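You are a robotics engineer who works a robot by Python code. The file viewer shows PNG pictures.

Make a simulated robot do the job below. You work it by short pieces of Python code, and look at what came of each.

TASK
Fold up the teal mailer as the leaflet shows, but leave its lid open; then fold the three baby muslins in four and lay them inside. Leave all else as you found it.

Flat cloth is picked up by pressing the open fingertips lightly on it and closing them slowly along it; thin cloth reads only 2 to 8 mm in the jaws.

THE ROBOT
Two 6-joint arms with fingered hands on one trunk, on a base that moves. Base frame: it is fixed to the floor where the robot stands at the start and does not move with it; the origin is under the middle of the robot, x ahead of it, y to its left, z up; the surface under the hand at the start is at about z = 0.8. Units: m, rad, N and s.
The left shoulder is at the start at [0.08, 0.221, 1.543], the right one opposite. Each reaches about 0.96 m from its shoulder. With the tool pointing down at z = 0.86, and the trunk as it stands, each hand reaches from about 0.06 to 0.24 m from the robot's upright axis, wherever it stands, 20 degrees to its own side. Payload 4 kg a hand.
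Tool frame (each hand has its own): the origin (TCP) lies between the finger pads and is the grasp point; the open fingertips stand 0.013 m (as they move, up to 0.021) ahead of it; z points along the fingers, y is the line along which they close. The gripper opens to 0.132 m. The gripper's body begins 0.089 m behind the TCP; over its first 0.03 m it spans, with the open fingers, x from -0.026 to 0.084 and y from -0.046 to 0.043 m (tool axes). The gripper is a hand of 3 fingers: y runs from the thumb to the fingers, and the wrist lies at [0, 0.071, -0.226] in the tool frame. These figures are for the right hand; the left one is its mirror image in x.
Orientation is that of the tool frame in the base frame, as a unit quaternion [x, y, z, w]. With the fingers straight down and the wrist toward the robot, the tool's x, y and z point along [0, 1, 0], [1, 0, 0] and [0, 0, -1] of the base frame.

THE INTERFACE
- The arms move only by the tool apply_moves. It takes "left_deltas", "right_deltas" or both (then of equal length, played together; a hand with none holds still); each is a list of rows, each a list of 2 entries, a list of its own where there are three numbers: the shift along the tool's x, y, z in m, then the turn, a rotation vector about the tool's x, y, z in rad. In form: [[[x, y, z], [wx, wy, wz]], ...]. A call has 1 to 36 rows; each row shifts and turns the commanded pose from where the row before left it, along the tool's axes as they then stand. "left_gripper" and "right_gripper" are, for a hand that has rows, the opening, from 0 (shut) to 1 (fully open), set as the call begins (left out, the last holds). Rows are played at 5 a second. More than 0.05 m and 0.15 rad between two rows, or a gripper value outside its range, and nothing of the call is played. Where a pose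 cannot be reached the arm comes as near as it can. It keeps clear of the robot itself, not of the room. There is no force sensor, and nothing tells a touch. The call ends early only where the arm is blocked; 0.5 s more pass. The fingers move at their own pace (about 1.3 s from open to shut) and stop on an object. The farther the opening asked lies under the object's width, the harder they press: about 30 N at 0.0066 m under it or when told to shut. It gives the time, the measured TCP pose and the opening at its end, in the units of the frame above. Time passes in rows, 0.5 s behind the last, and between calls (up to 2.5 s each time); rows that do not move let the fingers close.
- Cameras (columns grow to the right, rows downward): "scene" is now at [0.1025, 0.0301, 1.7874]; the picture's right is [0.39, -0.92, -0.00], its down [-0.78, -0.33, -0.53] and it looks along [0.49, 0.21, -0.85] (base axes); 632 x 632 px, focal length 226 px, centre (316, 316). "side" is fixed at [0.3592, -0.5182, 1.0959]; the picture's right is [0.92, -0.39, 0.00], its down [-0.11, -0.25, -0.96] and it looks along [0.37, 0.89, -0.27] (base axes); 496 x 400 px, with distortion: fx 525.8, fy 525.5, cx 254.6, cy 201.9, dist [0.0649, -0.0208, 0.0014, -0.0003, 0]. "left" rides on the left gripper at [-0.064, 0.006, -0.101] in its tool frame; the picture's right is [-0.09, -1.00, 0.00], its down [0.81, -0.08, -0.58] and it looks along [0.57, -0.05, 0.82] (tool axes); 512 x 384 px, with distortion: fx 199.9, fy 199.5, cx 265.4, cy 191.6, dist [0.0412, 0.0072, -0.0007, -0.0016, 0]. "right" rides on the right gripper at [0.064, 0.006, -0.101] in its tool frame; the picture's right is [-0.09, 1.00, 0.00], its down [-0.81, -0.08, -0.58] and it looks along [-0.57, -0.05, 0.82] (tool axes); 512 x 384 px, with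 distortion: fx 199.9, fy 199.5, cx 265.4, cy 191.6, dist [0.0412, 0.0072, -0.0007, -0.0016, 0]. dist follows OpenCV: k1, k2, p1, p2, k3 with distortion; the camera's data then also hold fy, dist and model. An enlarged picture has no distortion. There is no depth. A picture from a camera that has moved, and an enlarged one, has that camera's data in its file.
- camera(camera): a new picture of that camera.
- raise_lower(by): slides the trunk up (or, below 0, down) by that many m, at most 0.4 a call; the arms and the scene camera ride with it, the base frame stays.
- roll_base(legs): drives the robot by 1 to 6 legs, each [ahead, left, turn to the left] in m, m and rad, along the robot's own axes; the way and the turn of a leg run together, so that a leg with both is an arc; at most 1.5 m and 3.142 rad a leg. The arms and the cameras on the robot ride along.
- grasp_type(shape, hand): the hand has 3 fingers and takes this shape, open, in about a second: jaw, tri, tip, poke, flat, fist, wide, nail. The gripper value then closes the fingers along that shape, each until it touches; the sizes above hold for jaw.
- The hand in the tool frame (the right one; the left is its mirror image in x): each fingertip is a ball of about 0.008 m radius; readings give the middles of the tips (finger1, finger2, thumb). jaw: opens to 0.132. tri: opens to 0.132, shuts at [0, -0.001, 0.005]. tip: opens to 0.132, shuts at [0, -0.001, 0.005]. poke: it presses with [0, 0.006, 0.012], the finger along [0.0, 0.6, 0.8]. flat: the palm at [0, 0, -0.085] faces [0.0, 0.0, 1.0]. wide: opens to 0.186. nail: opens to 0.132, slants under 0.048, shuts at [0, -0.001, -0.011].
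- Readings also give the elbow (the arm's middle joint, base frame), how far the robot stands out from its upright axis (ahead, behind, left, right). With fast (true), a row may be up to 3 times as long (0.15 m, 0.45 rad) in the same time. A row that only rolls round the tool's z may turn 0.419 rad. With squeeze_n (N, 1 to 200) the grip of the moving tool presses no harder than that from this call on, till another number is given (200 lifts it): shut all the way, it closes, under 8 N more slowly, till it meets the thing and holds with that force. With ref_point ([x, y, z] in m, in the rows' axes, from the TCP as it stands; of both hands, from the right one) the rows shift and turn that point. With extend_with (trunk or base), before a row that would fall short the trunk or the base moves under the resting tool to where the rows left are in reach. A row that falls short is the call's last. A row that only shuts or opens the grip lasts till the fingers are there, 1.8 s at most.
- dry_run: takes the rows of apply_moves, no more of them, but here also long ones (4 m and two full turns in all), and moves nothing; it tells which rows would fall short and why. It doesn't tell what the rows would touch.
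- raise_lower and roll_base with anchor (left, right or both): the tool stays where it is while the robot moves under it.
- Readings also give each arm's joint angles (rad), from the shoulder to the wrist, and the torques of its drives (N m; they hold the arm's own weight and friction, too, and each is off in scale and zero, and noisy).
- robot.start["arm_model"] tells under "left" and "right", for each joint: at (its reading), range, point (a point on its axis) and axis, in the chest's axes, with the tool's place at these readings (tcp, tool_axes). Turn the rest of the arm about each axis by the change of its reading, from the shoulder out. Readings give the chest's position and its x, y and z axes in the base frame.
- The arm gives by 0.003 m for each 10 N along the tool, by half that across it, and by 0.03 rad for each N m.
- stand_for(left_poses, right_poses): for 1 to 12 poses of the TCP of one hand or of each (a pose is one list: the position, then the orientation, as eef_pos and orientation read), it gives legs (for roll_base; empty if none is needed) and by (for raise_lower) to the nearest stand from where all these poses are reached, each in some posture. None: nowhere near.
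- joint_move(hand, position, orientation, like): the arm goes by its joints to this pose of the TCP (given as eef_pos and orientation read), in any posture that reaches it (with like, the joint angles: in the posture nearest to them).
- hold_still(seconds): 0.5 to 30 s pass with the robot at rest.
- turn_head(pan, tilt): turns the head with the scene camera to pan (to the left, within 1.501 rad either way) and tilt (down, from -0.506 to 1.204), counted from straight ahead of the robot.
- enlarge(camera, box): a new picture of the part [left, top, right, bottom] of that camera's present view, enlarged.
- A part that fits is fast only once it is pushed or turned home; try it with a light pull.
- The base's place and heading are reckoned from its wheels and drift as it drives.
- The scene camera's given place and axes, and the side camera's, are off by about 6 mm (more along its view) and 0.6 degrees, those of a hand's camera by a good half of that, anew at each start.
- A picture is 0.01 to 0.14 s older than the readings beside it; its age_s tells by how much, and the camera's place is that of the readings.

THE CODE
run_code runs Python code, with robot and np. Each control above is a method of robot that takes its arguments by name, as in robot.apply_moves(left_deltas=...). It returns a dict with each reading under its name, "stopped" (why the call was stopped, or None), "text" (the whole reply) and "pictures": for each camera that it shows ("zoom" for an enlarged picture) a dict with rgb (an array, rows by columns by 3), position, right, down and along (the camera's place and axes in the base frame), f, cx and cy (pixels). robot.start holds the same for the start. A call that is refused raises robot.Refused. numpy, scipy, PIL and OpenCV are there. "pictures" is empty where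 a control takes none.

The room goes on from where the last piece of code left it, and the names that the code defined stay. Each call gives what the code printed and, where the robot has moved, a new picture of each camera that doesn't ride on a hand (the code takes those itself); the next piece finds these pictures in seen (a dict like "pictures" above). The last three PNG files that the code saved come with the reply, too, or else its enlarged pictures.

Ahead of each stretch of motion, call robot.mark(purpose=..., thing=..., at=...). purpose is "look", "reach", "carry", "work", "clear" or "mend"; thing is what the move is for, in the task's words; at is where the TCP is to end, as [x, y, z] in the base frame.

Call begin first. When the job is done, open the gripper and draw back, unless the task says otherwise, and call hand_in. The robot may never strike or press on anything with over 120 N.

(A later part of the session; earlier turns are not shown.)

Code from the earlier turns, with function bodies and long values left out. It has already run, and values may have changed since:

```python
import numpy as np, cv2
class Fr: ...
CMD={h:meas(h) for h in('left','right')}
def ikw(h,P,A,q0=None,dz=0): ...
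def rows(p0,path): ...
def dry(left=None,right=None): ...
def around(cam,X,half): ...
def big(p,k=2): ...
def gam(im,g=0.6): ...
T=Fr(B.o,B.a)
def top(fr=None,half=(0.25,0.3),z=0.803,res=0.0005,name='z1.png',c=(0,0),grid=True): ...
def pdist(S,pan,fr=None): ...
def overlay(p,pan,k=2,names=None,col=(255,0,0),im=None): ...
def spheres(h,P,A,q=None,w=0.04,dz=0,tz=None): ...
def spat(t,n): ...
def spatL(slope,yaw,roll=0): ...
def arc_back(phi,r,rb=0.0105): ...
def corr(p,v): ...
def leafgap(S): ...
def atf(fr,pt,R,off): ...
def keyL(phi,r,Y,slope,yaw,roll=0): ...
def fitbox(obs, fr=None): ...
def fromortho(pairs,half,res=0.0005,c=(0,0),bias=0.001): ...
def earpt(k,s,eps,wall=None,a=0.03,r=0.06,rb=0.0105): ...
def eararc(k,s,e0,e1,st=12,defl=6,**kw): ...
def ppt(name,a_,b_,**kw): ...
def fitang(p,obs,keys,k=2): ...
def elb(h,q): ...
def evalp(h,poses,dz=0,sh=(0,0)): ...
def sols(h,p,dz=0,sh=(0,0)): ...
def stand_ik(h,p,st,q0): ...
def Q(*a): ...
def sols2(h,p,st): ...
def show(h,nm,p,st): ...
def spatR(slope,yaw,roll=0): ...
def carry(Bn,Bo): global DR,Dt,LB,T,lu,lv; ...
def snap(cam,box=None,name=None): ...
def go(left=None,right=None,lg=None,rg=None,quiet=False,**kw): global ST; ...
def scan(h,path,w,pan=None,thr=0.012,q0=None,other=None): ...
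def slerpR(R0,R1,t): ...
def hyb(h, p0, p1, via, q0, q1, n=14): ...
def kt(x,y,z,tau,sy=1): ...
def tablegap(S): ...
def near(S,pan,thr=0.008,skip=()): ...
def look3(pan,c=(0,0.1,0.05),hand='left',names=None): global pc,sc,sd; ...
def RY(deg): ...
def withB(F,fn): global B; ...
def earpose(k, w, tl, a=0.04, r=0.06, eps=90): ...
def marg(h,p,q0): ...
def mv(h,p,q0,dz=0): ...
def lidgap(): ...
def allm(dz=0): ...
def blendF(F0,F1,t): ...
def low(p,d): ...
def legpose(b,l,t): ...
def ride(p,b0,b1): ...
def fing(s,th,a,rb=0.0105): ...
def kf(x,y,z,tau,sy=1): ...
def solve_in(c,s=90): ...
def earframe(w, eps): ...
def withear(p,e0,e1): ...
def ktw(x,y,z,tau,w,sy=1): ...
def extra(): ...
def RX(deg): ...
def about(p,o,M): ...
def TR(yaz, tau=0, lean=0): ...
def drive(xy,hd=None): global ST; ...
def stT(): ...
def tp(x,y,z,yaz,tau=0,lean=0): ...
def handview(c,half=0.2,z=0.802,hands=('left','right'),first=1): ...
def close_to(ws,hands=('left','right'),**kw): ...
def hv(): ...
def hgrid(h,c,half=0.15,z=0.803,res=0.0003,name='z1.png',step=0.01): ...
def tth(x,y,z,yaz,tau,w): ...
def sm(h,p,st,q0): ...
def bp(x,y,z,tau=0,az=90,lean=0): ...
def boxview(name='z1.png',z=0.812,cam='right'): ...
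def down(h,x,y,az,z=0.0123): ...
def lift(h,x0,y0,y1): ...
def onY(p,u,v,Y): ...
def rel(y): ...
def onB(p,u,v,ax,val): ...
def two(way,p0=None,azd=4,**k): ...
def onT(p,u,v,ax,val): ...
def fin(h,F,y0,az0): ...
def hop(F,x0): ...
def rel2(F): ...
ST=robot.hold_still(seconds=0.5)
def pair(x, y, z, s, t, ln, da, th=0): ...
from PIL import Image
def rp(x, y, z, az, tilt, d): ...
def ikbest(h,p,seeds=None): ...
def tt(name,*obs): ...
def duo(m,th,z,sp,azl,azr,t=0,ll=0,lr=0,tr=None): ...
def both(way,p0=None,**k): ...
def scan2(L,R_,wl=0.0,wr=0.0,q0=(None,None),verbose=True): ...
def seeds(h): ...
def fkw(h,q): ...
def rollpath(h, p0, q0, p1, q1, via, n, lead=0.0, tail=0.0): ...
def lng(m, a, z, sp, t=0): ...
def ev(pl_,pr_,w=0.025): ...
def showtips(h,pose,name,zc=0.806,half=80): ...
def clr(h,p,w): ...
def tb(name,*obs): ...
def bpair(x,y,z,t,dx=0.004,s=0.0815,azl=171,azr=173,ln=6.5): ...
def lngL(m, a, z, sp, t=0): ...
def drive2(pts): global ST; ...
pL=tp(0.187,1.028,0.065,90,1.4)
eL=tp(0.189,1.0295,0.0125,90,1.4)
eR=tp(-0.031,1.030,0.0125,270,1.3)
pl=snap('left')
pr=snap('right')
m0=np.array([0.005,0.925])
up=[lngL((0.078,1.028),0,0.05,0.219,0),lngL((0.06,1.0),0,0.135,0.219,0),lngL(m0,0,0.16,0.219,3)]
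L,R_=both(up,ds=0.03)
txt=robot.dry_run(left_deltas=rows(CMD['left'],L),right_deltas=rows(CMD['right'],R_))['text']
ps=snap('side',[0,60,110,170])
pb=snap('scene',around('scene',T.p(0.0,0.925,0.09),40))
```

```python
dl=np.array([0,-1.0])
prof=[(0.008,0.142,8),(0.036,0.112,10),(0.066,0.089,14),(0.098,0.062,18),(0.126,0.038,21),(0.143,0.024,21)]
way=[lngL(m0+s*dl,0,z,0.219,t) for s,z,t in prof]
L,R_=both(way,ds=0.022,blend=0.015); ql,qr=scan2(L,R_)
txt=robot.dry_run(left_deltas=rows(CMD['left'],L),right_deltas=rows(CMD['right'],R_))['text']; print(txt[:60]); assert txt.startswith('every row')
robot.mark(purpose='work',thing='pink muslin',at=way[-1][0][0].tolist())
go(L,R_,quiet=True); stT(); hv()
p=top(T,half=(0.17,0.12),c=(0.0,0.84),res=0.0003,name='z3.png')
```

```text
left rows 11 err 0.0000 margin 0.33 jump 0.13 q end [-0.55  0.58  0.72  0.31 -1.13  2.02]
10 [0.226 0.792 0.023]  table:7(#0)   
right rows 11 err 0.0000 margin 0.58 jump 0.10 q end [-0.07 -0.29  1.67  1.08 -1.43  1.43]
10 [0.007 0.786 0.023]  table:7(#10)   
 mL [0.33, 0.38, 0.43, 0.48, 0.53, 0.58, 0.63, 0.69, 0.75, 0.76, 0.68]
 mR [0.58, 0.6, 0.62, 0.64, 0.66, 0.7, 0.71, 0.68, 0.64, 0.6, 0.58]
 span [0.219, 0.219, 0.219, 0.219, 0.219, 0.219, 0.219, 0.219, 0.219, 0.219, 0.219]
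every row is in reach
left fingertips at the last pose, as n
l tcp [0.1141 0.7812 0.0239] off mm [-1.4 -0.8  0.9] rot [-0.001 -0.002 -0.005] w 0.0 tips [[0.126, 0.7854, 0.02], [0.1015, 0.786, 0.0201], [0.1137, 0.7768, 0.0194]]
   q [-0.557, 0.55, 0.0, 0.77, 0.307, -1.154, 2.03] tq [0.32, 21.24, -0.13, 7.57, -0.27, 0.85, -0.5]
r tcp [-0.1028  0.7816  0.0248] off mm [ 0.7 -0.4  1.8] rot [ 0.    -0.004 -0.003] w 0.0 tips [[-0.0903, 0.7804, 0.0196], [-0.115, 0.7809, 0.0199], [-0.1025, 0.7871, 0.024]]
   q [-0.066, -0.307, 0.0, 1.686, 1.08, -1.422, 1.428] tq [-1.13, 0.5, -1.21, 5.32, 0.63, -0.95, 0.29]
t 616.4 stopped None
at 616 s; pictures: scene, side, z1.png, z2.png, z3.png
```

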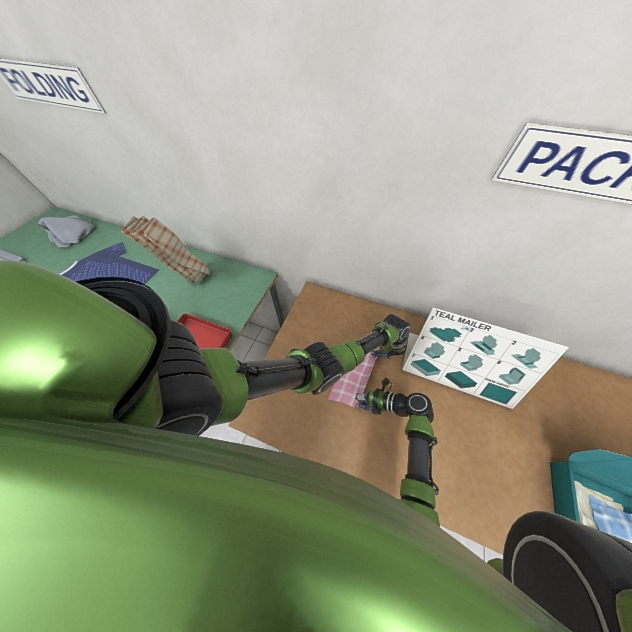

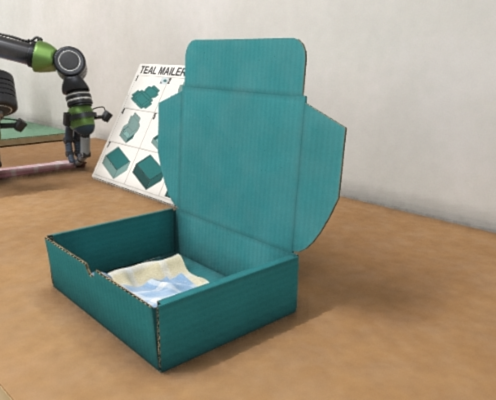

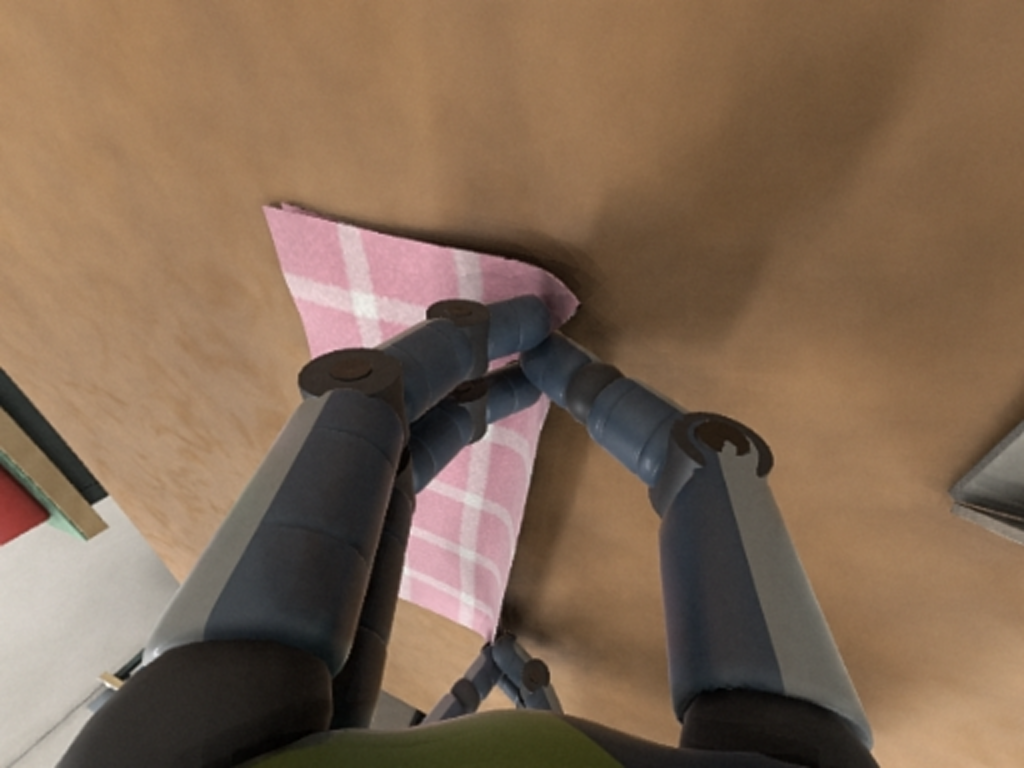

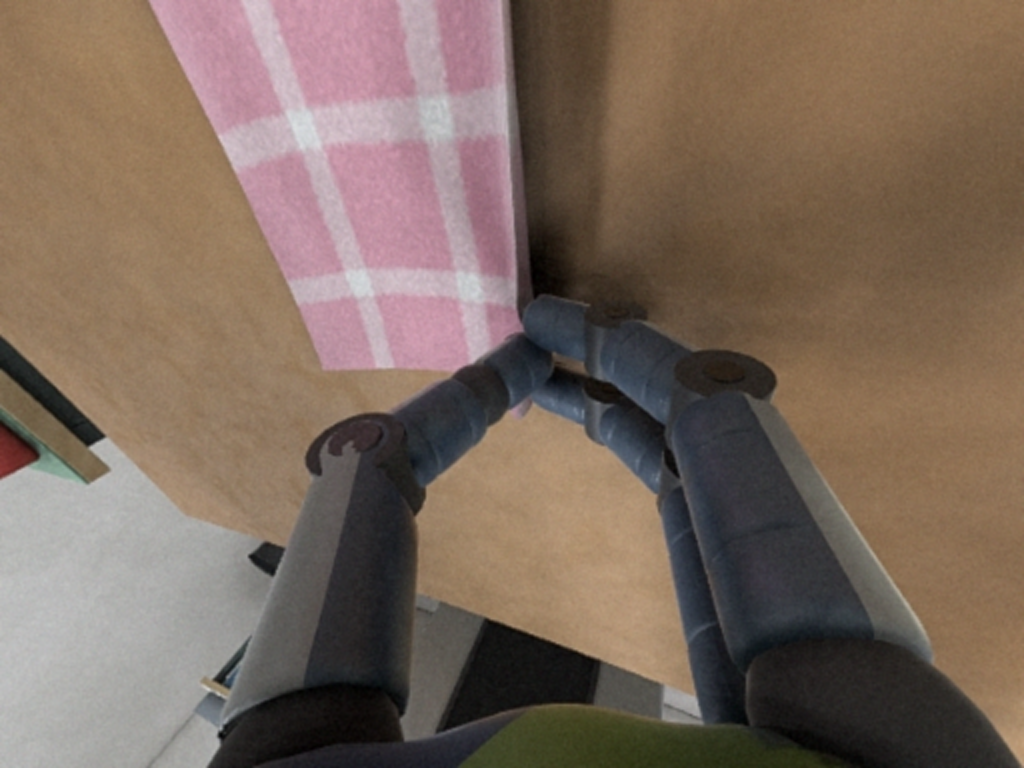

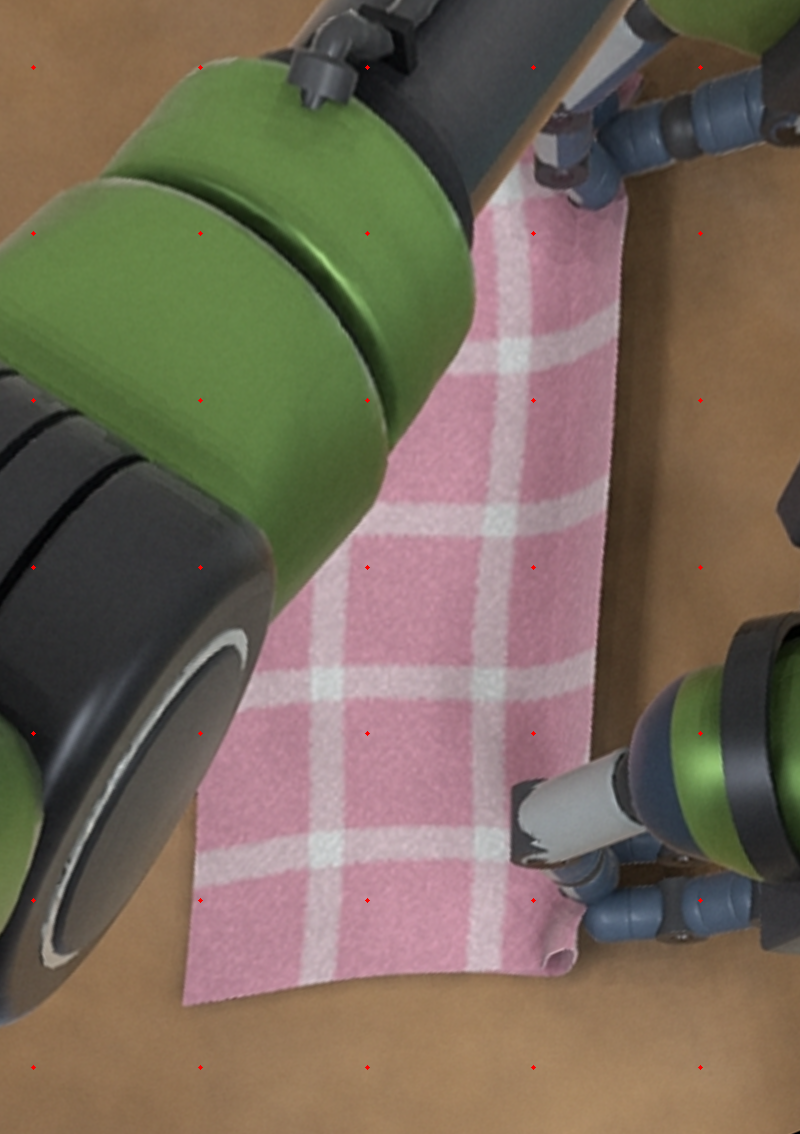

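```python
pL,pR=pair(0.005,0.836,0.075,0.086,2.5,6,1,0)
qL1,e1=ikw('left',*pL,np.array([-0.5,0.1,0,1.5,-0.2,-1.0,-2.7])); qR1,e2=ikw('right',*pR,np.array([-0.4,0.0,0,1.6,-0.2,-1.0,-2.7])); print(qL1.round(2),qR1.round(2),e1,e2)
qL0=np.array(ST['left_joint angles']); qR0=np.array(ST['right_joint angles'])
n=26; l0=T.inv(CMD['left'][0]); r0=T.inv(CMD['right'][0]); bk=np.r_[dl,0]
L=rollpath('left',CMD['left'],qL0,pL,qL1,[(0.07,l0+0.008*bk+[0,0,0.009]),(0.14,l0+0.012*bk+[0,0,0.04]),(0.26,(0.10,0.84,0.11)),(0.5,(0.07,0.98,0.135)),(0.78,(0.02,0.97,0.115))],n,lead=0.1,tail=0.03)
R_=rollpath('right',CMD['right'],qR0,pR,qR1,[(0.07,r0+0.01*bk+[0,0,0.009]),(0.14,r0+0.022*bk+[0,0,0.04]),(0.27,(-0.07,0.73,0.11)),(0.5,(-0.01,0.70,0.135)),(0.78,(-0.005,0.73,0.115))],n,lead=0.11,tail=0.05)
ql,qr=scan2(L,R_,0.05,0.05)
for h,pa in(('left',L),('right',R_)):
    r=np.array(rows(CMD[h],pa)); print(h,np.linalg.norm(r[:,0],axis=1).max().round(3),np.linalg.norm(r[:,1],axis=1).max().round(3))
print('leaf',min(leafgap(spheres('right',*p,q,0.05)) for p,q in zip(R_,qr)),min(leafgap(spheres('left',*p,q,0.05)) for p,q in zip(L,ql)))
dry(L,R_)
```

```text
[-0.47 -0.11  0.    1.78 -0.23 -1.05 -2.58] [-0.47 -0.11  0.    1.78 -0.22 -1.04 -2.61] 4.348117516899552e-08 7.279476695589285e-09
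left rows 26 err 0.0000 margin 0.36 jump 0.38 q end [-0.47 -0.11  1.78 -0.23 -1.05 -2.58]
0 [0.226 0.787 0.026]  table:1(#0)   
1 [0.226 0.783 0.034]  table:9(#0)   
25 [0.114 0.886 0.074]    other 0.015
right rows 26 err 0.0000 margin 0.34 jump 0.32 q end [-0.47 -0.11  1.78 -0.22 -1.04 -2.61]
0 [0.007 0.78  0.026]  table:1(#10)   
1 [0.007 0.775 0.034]  table:9(#10)   
 mL [0.68, 0.72, 0.78, 0.7, 0.61, 0.54, 0.51, 0.5, 0.51, 0.53, 0.56, 0.59, 0.62, 0.65, 0.68, 0.69, 0.69, 0.69, 0.68, 0.67, 0.55, 0.45, 0.4, 0.37, 0.36, 0.42]
 mR [0.56, 0.53, 0.49, 0.46, 0.43, 0.4, 0.38, 0.37, 0.37, 0.37, 0.38, 0.4, 0.43, 0.47, 0.52, 0.57, 0.62, 0.67, 0.67, 0.66, 0.54, 0.45, 0.39, 0.35, 0.34, 0.39]
 span [0.219, 0.219, 0.219, 0.218, 0.21, 0.204, 0.205, 0.213, 0.228, 0.248, 0.269, 0.285, 0.291, 0.29, 0.287, 0.282, 0.275, 0.266, 0.256, 0.245, 0.231, 0.211, 0.185, 0.155, 0.122, 0.086]
left 0.034 0.269
right 0.022 0.291
leaf 0.10669222543047487 0.05366908483115248
every row is in reach
left fingertips at the last pose, as now bent (base frame): [[0.317, 0.972, 0.868], [0.325, 0.95, 0.871], [0.329, 0.964, 0.871]]
right fingertips at the last pose, as now bent (base frame): [[0.354, 0.87, 0.869], [0.346, 0.892, 0.872], [0.358, 0.884, 0.872]]
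at 616 s; pictures: scene, side
```

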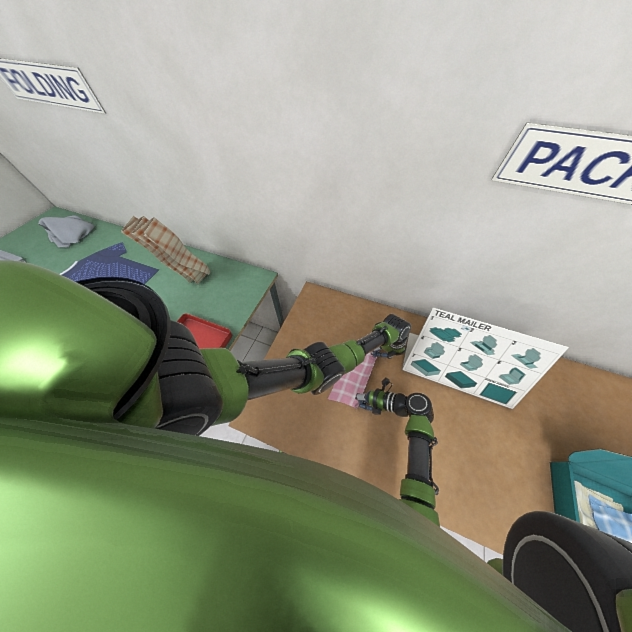

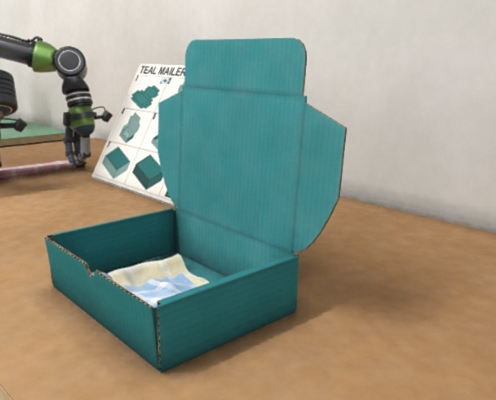

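```python
robot.mark(purpose='reach',thing='pink muslin',at=pR[0].tolist())
go(L,R_,lg=0.05/0.132,rg=0.05/0.132,quiet=True,fast=True); stT(); hv()
p=top(T,half=(0.17,0.12),c=(0.0,0.84),res=0.0003,name='z3.png')
```

```text
l tcp [0.0059 0.8803 0.0746] off mm [-0.1  1.3  0.6] rot [-0.001 -0.001  0.002] w 0.0499 tips [[-0.027, 0.8924, 0.0699], [-0.0284, 0.8681, 0.0721], [0.0391, 0.8794, 0.0692]]
   q [-0.478, -0.124, 0.0, 1.796, -0.237, -1.049, -2.578] tq [-0.46, 7.57, -0.13, 6.97, -0.11, 0.5, -0.25]
r tcp [0.0055 0.7934 0.0752] off mm [-0.5  0.4  1.2] rot [0.002 0.002 0.002] w 0.0499 tips [[-0.0275, 0.7808, 0.0702], [-0.0281, 0.805, 0.0731], [0.0386, 0.7938, 0.0699]]
   q [-0.464, -0.126, 0.0, 1.799, -0.215, -1.045, -2.616] tq [-0.49, 7.42, -1.33, 7.78, -0.21, 0.46, -0.02]
t 622.8 stopped None
at 623 s; pictures: scene, side, z1.png, z2.png, z3.png
```

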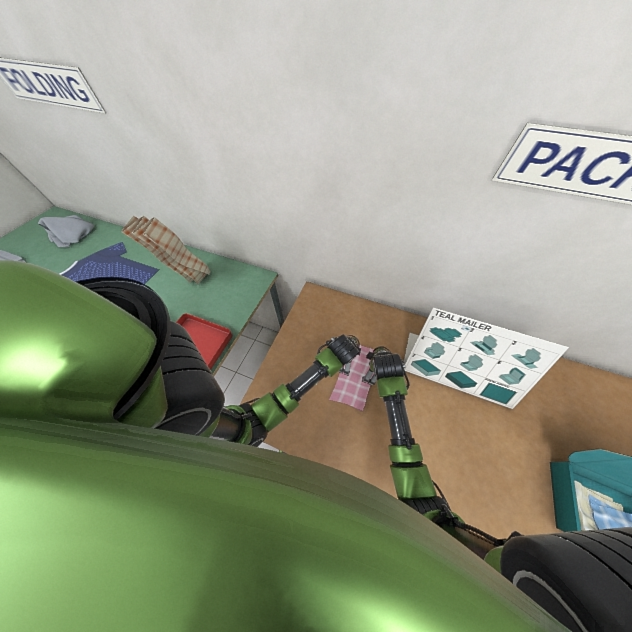

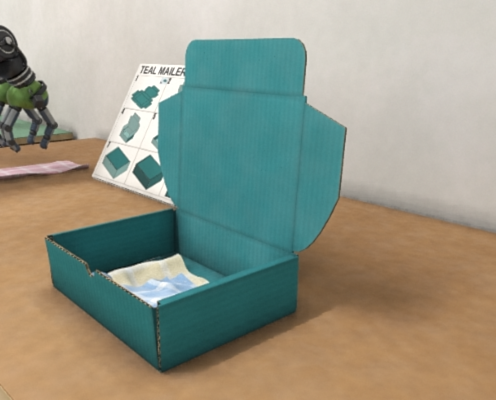

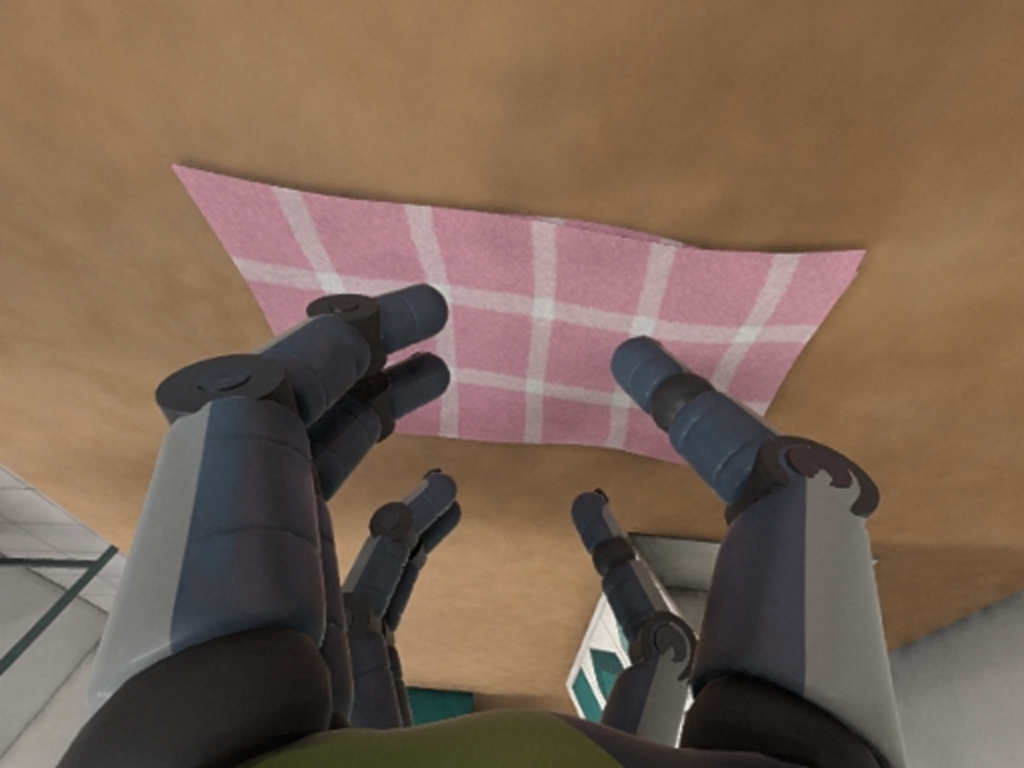

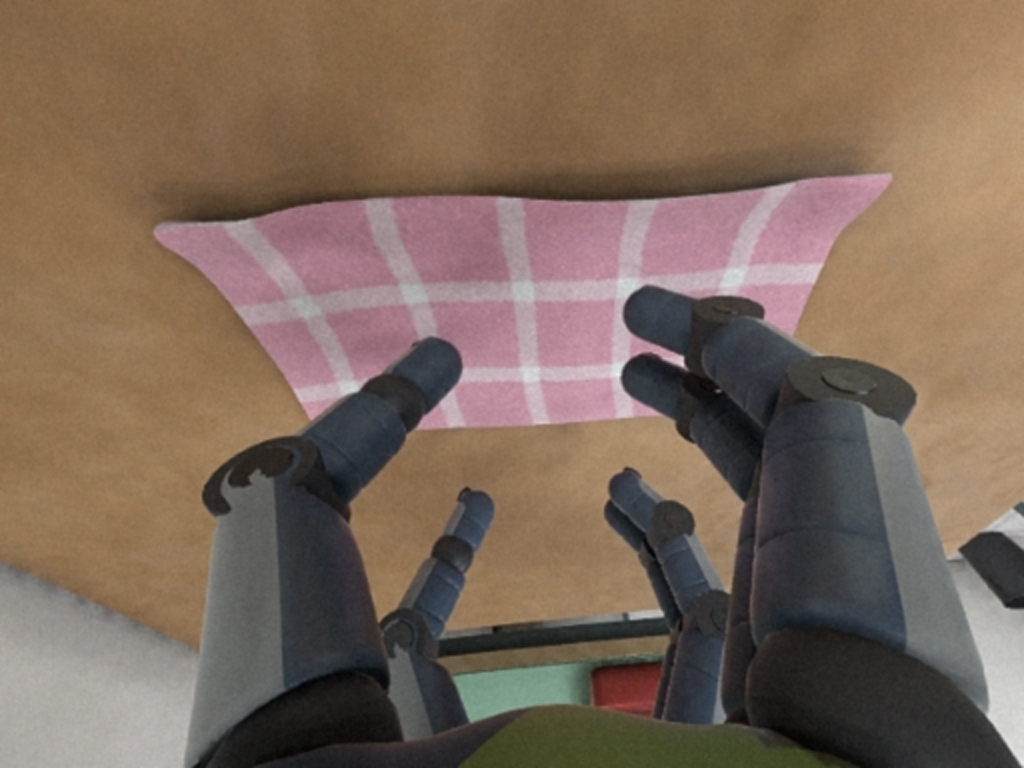

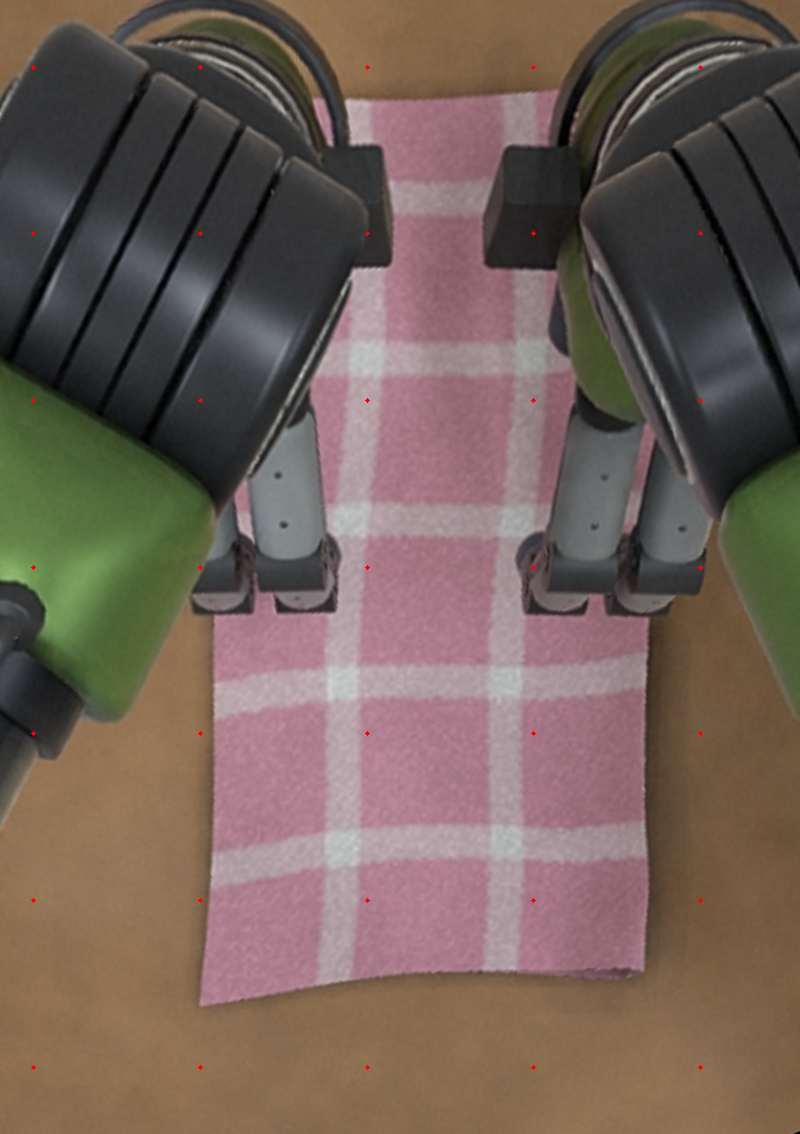

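```python
pl=snap('left'); pr=snap('right')
tt('1st',(pl,271.5,154),(pr,264.5,187)); tt('2nd',(pl,268,193.5),(pr,261.5,145.5)); tt('hem',(pl,272.5,111.5),(pr,270,211.5)); tt('fold',(pl,266,221),(pr,255.5,98.5))
for nm,u,v in(('hem far',866,250),('hem near',172,164),('far edge',812,332),('near edge',236,266)): print(nm,onT(pl,u/2,v/2,2,0.005))
for nm,u,v in(('fold far',155,232),('fold near',891,175),('far edge',240,316),('near edge',819,272),('fold',511,197),('fold',400,198),('fold',620,200)): print(nm,onT(pr,u/2,v/2,2,0.009))
```

```text
1st [0.0087 0.8579 0.0022] [1.4 1.3]
2nd [0.0086 0.808  0.0025] [2.1 2.6]
hem [0.0053 0.897  0.0024] [2.1 1.4]
fold [0.0098 0.7663 0.0067] [2.  3.3]
hem far [0.134 0.898 0.005]
hem near [-0.132  0.904  0.005]
far edge [0.134 0.859 0.005]
near edge [-0.126  0.865  0.005]
fold far [0.138 0.769 0.009]
fold near [-0.134  0.773  0.009]
far edge [0.129 0.805 0.009]
near edge [-0.123  0.81   0.009]
fold [0.007 0.766 0.009]
fold [0.048 0.763 0.009]
fold [-0.034  0.77   0.009]
at 623 s; pictures: none, as the robot has not moved
```

```python
eL,eR=pair(0.002,0.831,0.0135,0.088,2.3,5.5,1,0)
L,R_=both([(eL,eR)],ds=0.018); ql,qr=scan2(L,R_,0.047,0.047,verbose=False)
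txt=robot.dry_run(left_deltas=rows(CMD['left'],L),right_deltas=rows(CMD['right'],R_))['text']; print(txt[:60]); assert txt.startswith('every row')
robot.mark(purpose='reach',thing='pink muslin',at=eR[0].tolist())
go(L,R_,lg=0.047/0.132,rg=0.047/0.132,quiet=True); stT()
go([eL]*10,[eR]*10,lg=0,rg=0,squeeze_n=30,quiet=True); stT(); hv()
```

```text
left rows 5 err 0.0000 margin 0.43 jump 0.05 q end [-0.5  -0.1   1.58 -0.29 -0.88 -2.5 ]
0 [0.113 0.885 0.066]    other 0.015
1 [0.113 0.884 0.051]    other 0.015
2 [0.112 0.883 0.036]    other 0.014
3 [0.111 0.882 0.02 ]  table:5(#0)   other 0.014
4 [0.111 0.882 0.012]  table:-2(#0)   other 0.013
right rows 5 err 0.0000 margin 0.39 jump 0.05 q end [-0.46 -0.11  1.6  -0.25 -0.87 -2.57]
3 [0.114 0.794 0.02 ]  table:5(#0)   
4 [0.113 0.794 0.012]  table:-2(#0)   
every row is in reach
left fingertips at the last pose, as n
l tcp [0.0034 0.8764 0.0157] off mm [0.4 1.4 3.2] rot [-0.008 -0.008  0.002] w 0.0477 tips [[-0.0285, 0.8879, 0.0105], [-0.0282, 0.8643, 0.0133], [0.0349, 0.8756, 0.0105]]
   q [-0.497, -0.11, 0.0, 1.607, -0.293, -0.876, -2.496] tq [-1.37, 5.33, 0.21, 4.13, 0.09, 0.01, -0.17]
r tcp [0.0035 0.7882 0.0164] off mm [0.5 1.2 3.9] rot [ 0.004 -0.009  0.001] w 0.0459 tips [[-0.0286, 0.7761, 0.0106], [-0.0292, 0.7994, 0.013], [0.0355, 0.7895, 0.0112]]
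   q [-0.459, -0.122, 0.0, 1.621, -0.25, -0.866, -2.573] tq [-0.4, 4.43, -1.45, 4.41, -0.21, -0.05, -0.09]
t 624.3 stopped None
l tcp [0.0029 0.8751 0.0168] off mm [-0.1  0.1  4.3] rot [-0.009 -0.006  0.001] w 0.0 tips [[-0.0051, 0.8867, 0.0103], [-0.0024, 0.8627, 0.0117], [0.0133, 0.8744, 0.012]]
   q [-0.497, -0.108, 0.0, 1.609, -0.29, -0.883, -2.498] tq [-0.27, 4.7, 0.24, 3.22, -0.46, -0.17, -0.37]
r tcp [0.0025 0.7879 0.0165] off mm [-0.5  0.9  4. ] rot [ 0.002 -0.002  0.   ] w 0.0037 tips [[0.0009, 0.7767, 0.0107], [0.0005, 0.8003, 0.0119], [0.0215, 0.7886, 0.0117]]
   q [-0.459, -0.122, 0.0, 1.623, -0.25, -0.873, -2.573] tq [-0.1, 6.08, -1.24, 4.9, -0.53, 0.36, -0.25]
t 627.0 stopped None
at 627 s; pictures: scene, side, z1.png, z2.png
```

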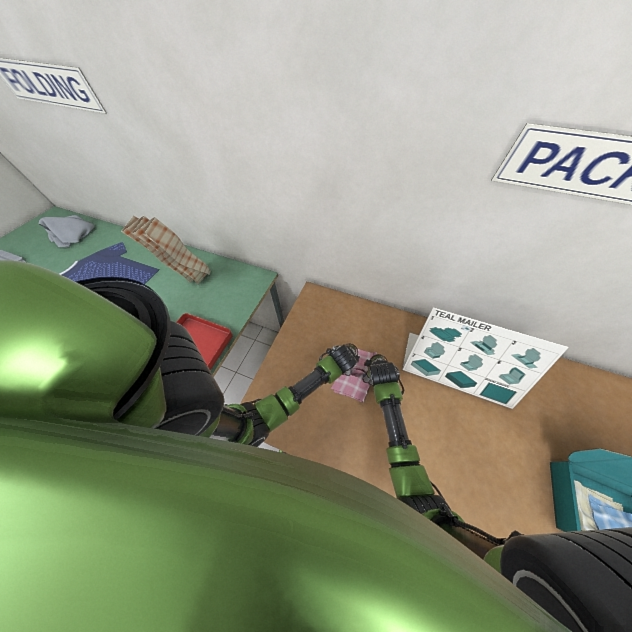

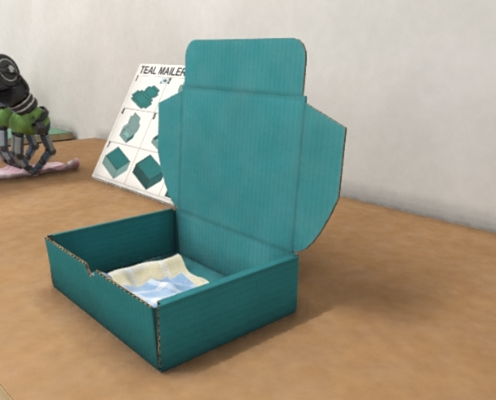

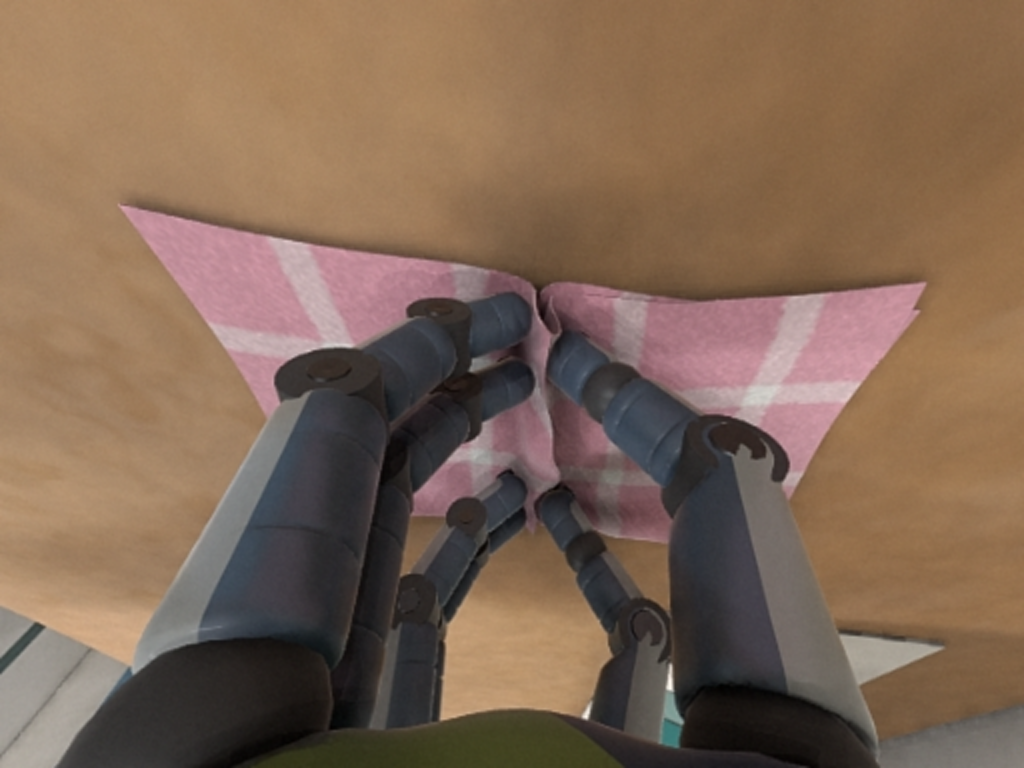

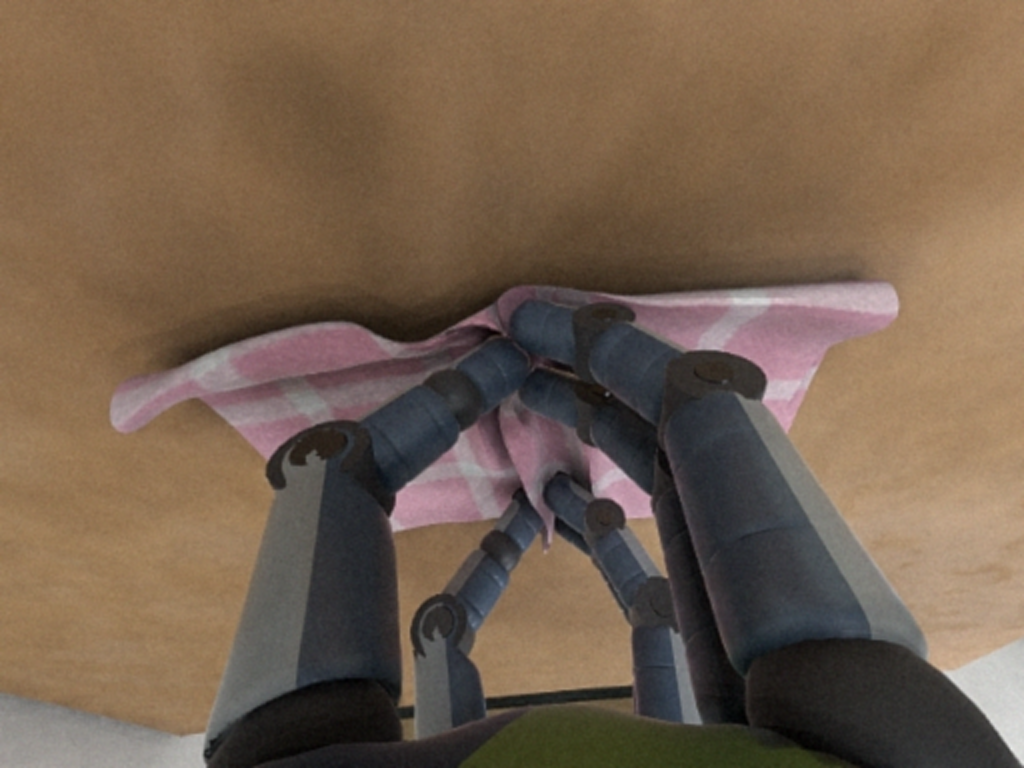

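```python
pl=snap('left'); pr=snap('right')
for nm,u,v in(('hem far',926,283),('hem far2',918,310),('hem near',120,205)): print(nm,onT(pl,u/2,v/2,2,0.005))
for z in(0.009,0.02,0.03): print(z,'fold far',onT(pr,112/2,412/2,2,z),'fold near',onT(pr,898/2,300/2,2,z))
p=top(T,half=(0.17,0.12),c=(0.0,0.84),res=0.0003,name='z3.png')
Image.fromarray(big({'rgb':gam(snap('right',[190,115,330,220])['rgb'],0.7)},2)).save('z1.png')
ps=snap('side',[10,135,90,200]); Image.fromarray(big({'rgb':gam(ps['rgb'],0.8)},2)).save('z2.png')
r=robot.hold_still(seconds=0.5) if False else None
```

```text
hem far [0.106 0.905 0.005]
hem far2 [0.109 0.897 0.005]
hem near [-0.103  0.905  0.005]
0.009 fold far [0.136 0.799 0.009] fold near [-0.103  0.782  0.009]
0.02 fold far [0.121 0.79  0.02 ] fold near [-0.092  0.775  0.02 ]
0.03 fold far [0.108 0.781 0.03 ] fold near [-0.081  0.768  0.03 ]
at 627 s; pictures: z3.png, z1.png, z2.png
```

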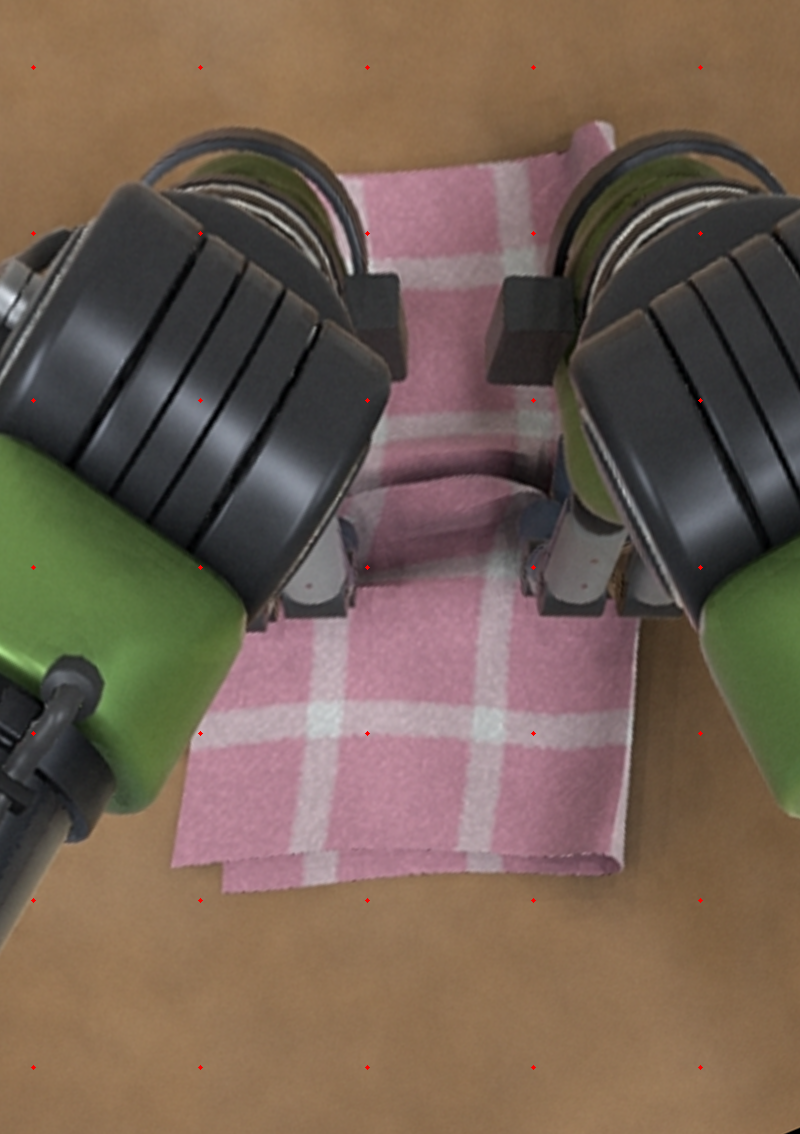

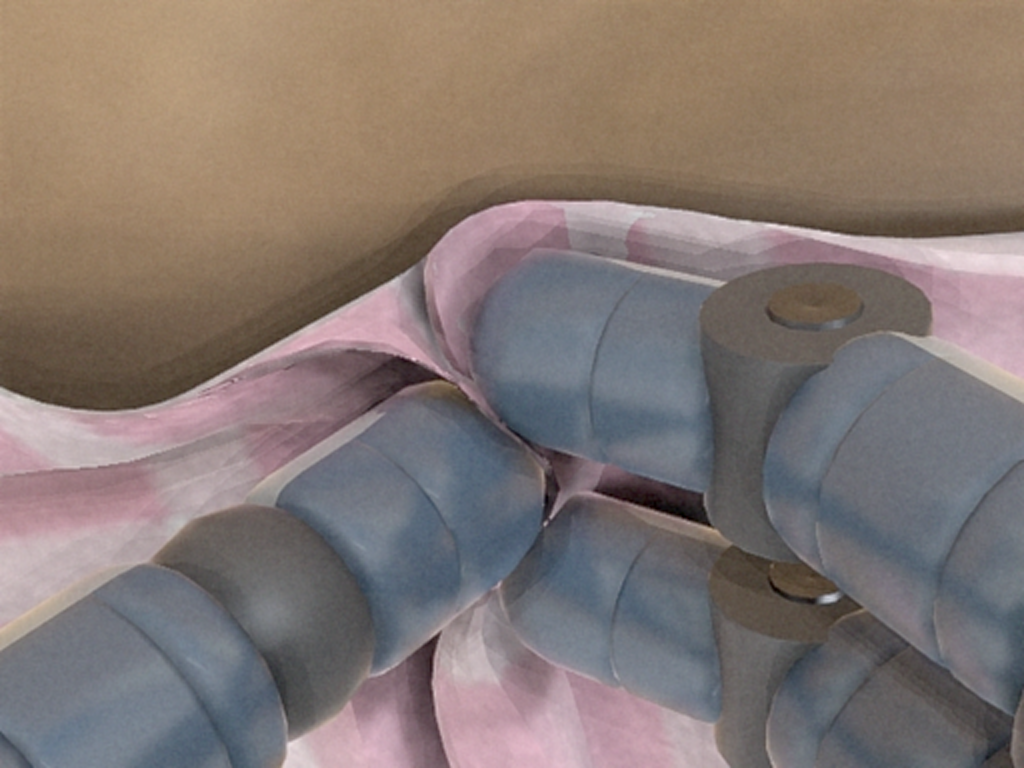

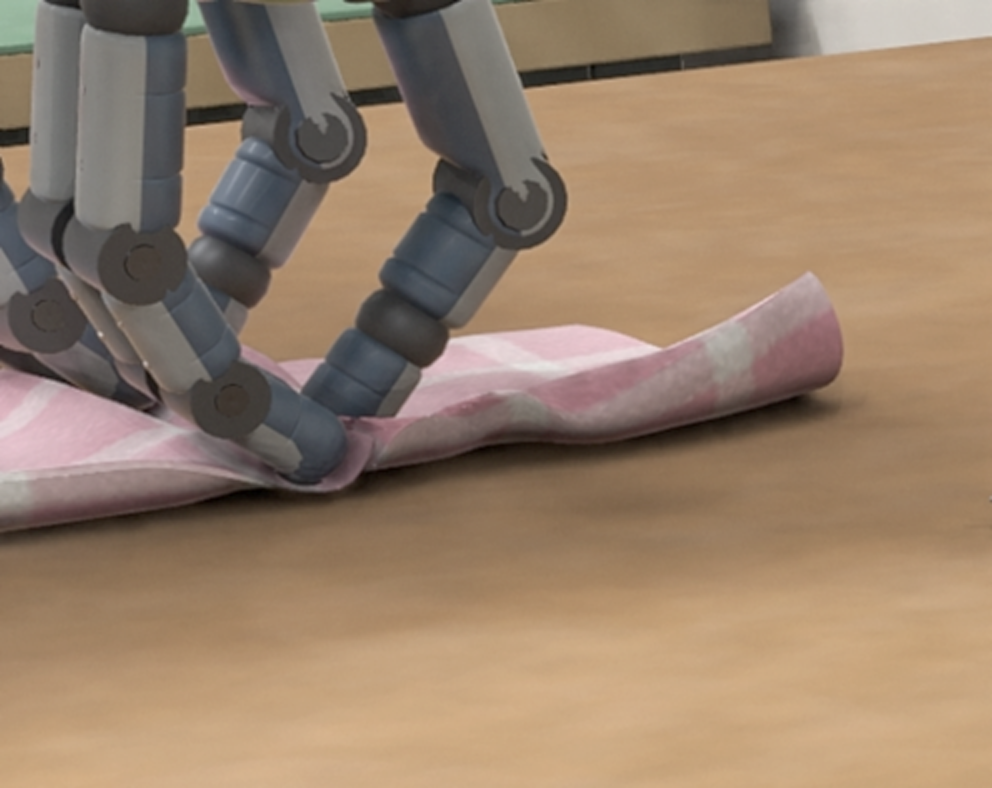

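```python
way=[pair(0.002,0.831,0.06,0.088,1.5,5.5,1,0),pair(-0.008,0.822,0.16,0.088,0,5.5,1,0),pair(-0.025,0.80,0.235,0.088,0,5.5,1,-3)]
L,R_=both(way,ds=0.028,blend=0.02); ql,qr=scan2(L,R_,0,0)
txt=robot.dry_run(left_deltas=rows(CMD['left'],L),right_deltas=rows(CMD['right'],R_))['text']; print(txt[:60]); assert txt.startswith('every row')
robot.mark(purpose='work',thing='pink muslin',at=way[-1][1][0].tolist())
go(L,R_,quiet=True); stT()
Image.fromarray(np.hstack([big(snap('left',[150,60,400,248]),1.5),big(snap('right',[130,60,380,248]),1.5)])).save('z1.png')
pb=snap('scene',around('scene',T.p(-0.025,0.8,0.16),40)); Image.fromarray(big({'rgb':gam(pb['rgb'],0.8)},1.5)).save('z2.png')
ps=snap('side',[0,50,110,150]); Image.fromarray(big({'rgb':gam(ps['rgb'],0.8)},2)).save('z3.png')
```

```text
left rows 10 err 0.0000 margin 0.38 jump 0.08 q end [-0.61 -0.05  2.19 -0.28 -1.49 -2.62]
0 [0.111 0.882 0.025]  table:11(#20)   other 0.014
1 [0.111 0.882 0.05 ]    other 0.014
2 [0.109 0.88  0.076]    other 0.014
3 [0.107 0.878 0.101]    other 0.014
4 [0.104 0.876 0.126]    other 0.014
5 [0.102 0.873 0.151]    other 0.014
6 [0.098 0.868 0.175]    other 0.014
7 [0.094 0.861 0.199]    other 0.014
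8 [0.089 0.853 0.222]    other 0.014
9 [0.087 0.85  0.234]    other 0.014
right rows 10 err 0.0000 margin 0.27 jump 0.08 q end [-0.43 -0.16  2.29 -0.22 -1.47 -2.71]
0 [0.113 0.794 0.025]  table:11(#10)   
 mL [0.49, 0.47, 0.46, 0.45, 0.44, 0.43, 0.42, 0.4, 0.39, 0.38]
 mR [0.42, 0.4, 0.38, 0.36, 0.35, 0.33, 0.32, 0.31, 0.3, 0.27]
 span [0.088, 0.088, 0.088, 0.088, 0.088, 0.088, 0.088, 0.088, 0.088, 0.088]
every row is in reach
left fingertips at the last pose, as n
l tcp [-0.0219  0.844   0.2339] off mm [-0.2  0.1 -0.1] rot [-0.006 -0.003  0.001] w 0.0 tips [[-0.025, 0.8566, 0.2308], [-0.0265, 0.8316, 0.23], [-0.0141, 0.8424, 0.2306]]
   q [-0.623, -0.065, 0.0, 2.208, -0.283, -1.485, -2.615] tq [1.21, 7.32, 0.06, 6.95, -1.26, -0.23, -0.73]
r tcp [-0.0262  0.7578  0.2347] off mm [0.1 1.7 0.7] rot [ 0.001 -0.002  0.001] w 0.004 tips [[-0.0266, 0.7463, 0.23], [-0.0243, 0.7696, 0.2333], [-0.0137, 0.7575, 0.2333]]
   q [-0.436, -0.168, 0.0, 2.311, -0.223, -1.47, -2.7] tq [1.67, 4.9, -1.32, 6.64, -1.51, 0.09, -0.63]
t 630.1 stopped None
at 630 s; pictures: scene, side, z1.png, z2.png, z3.png
```

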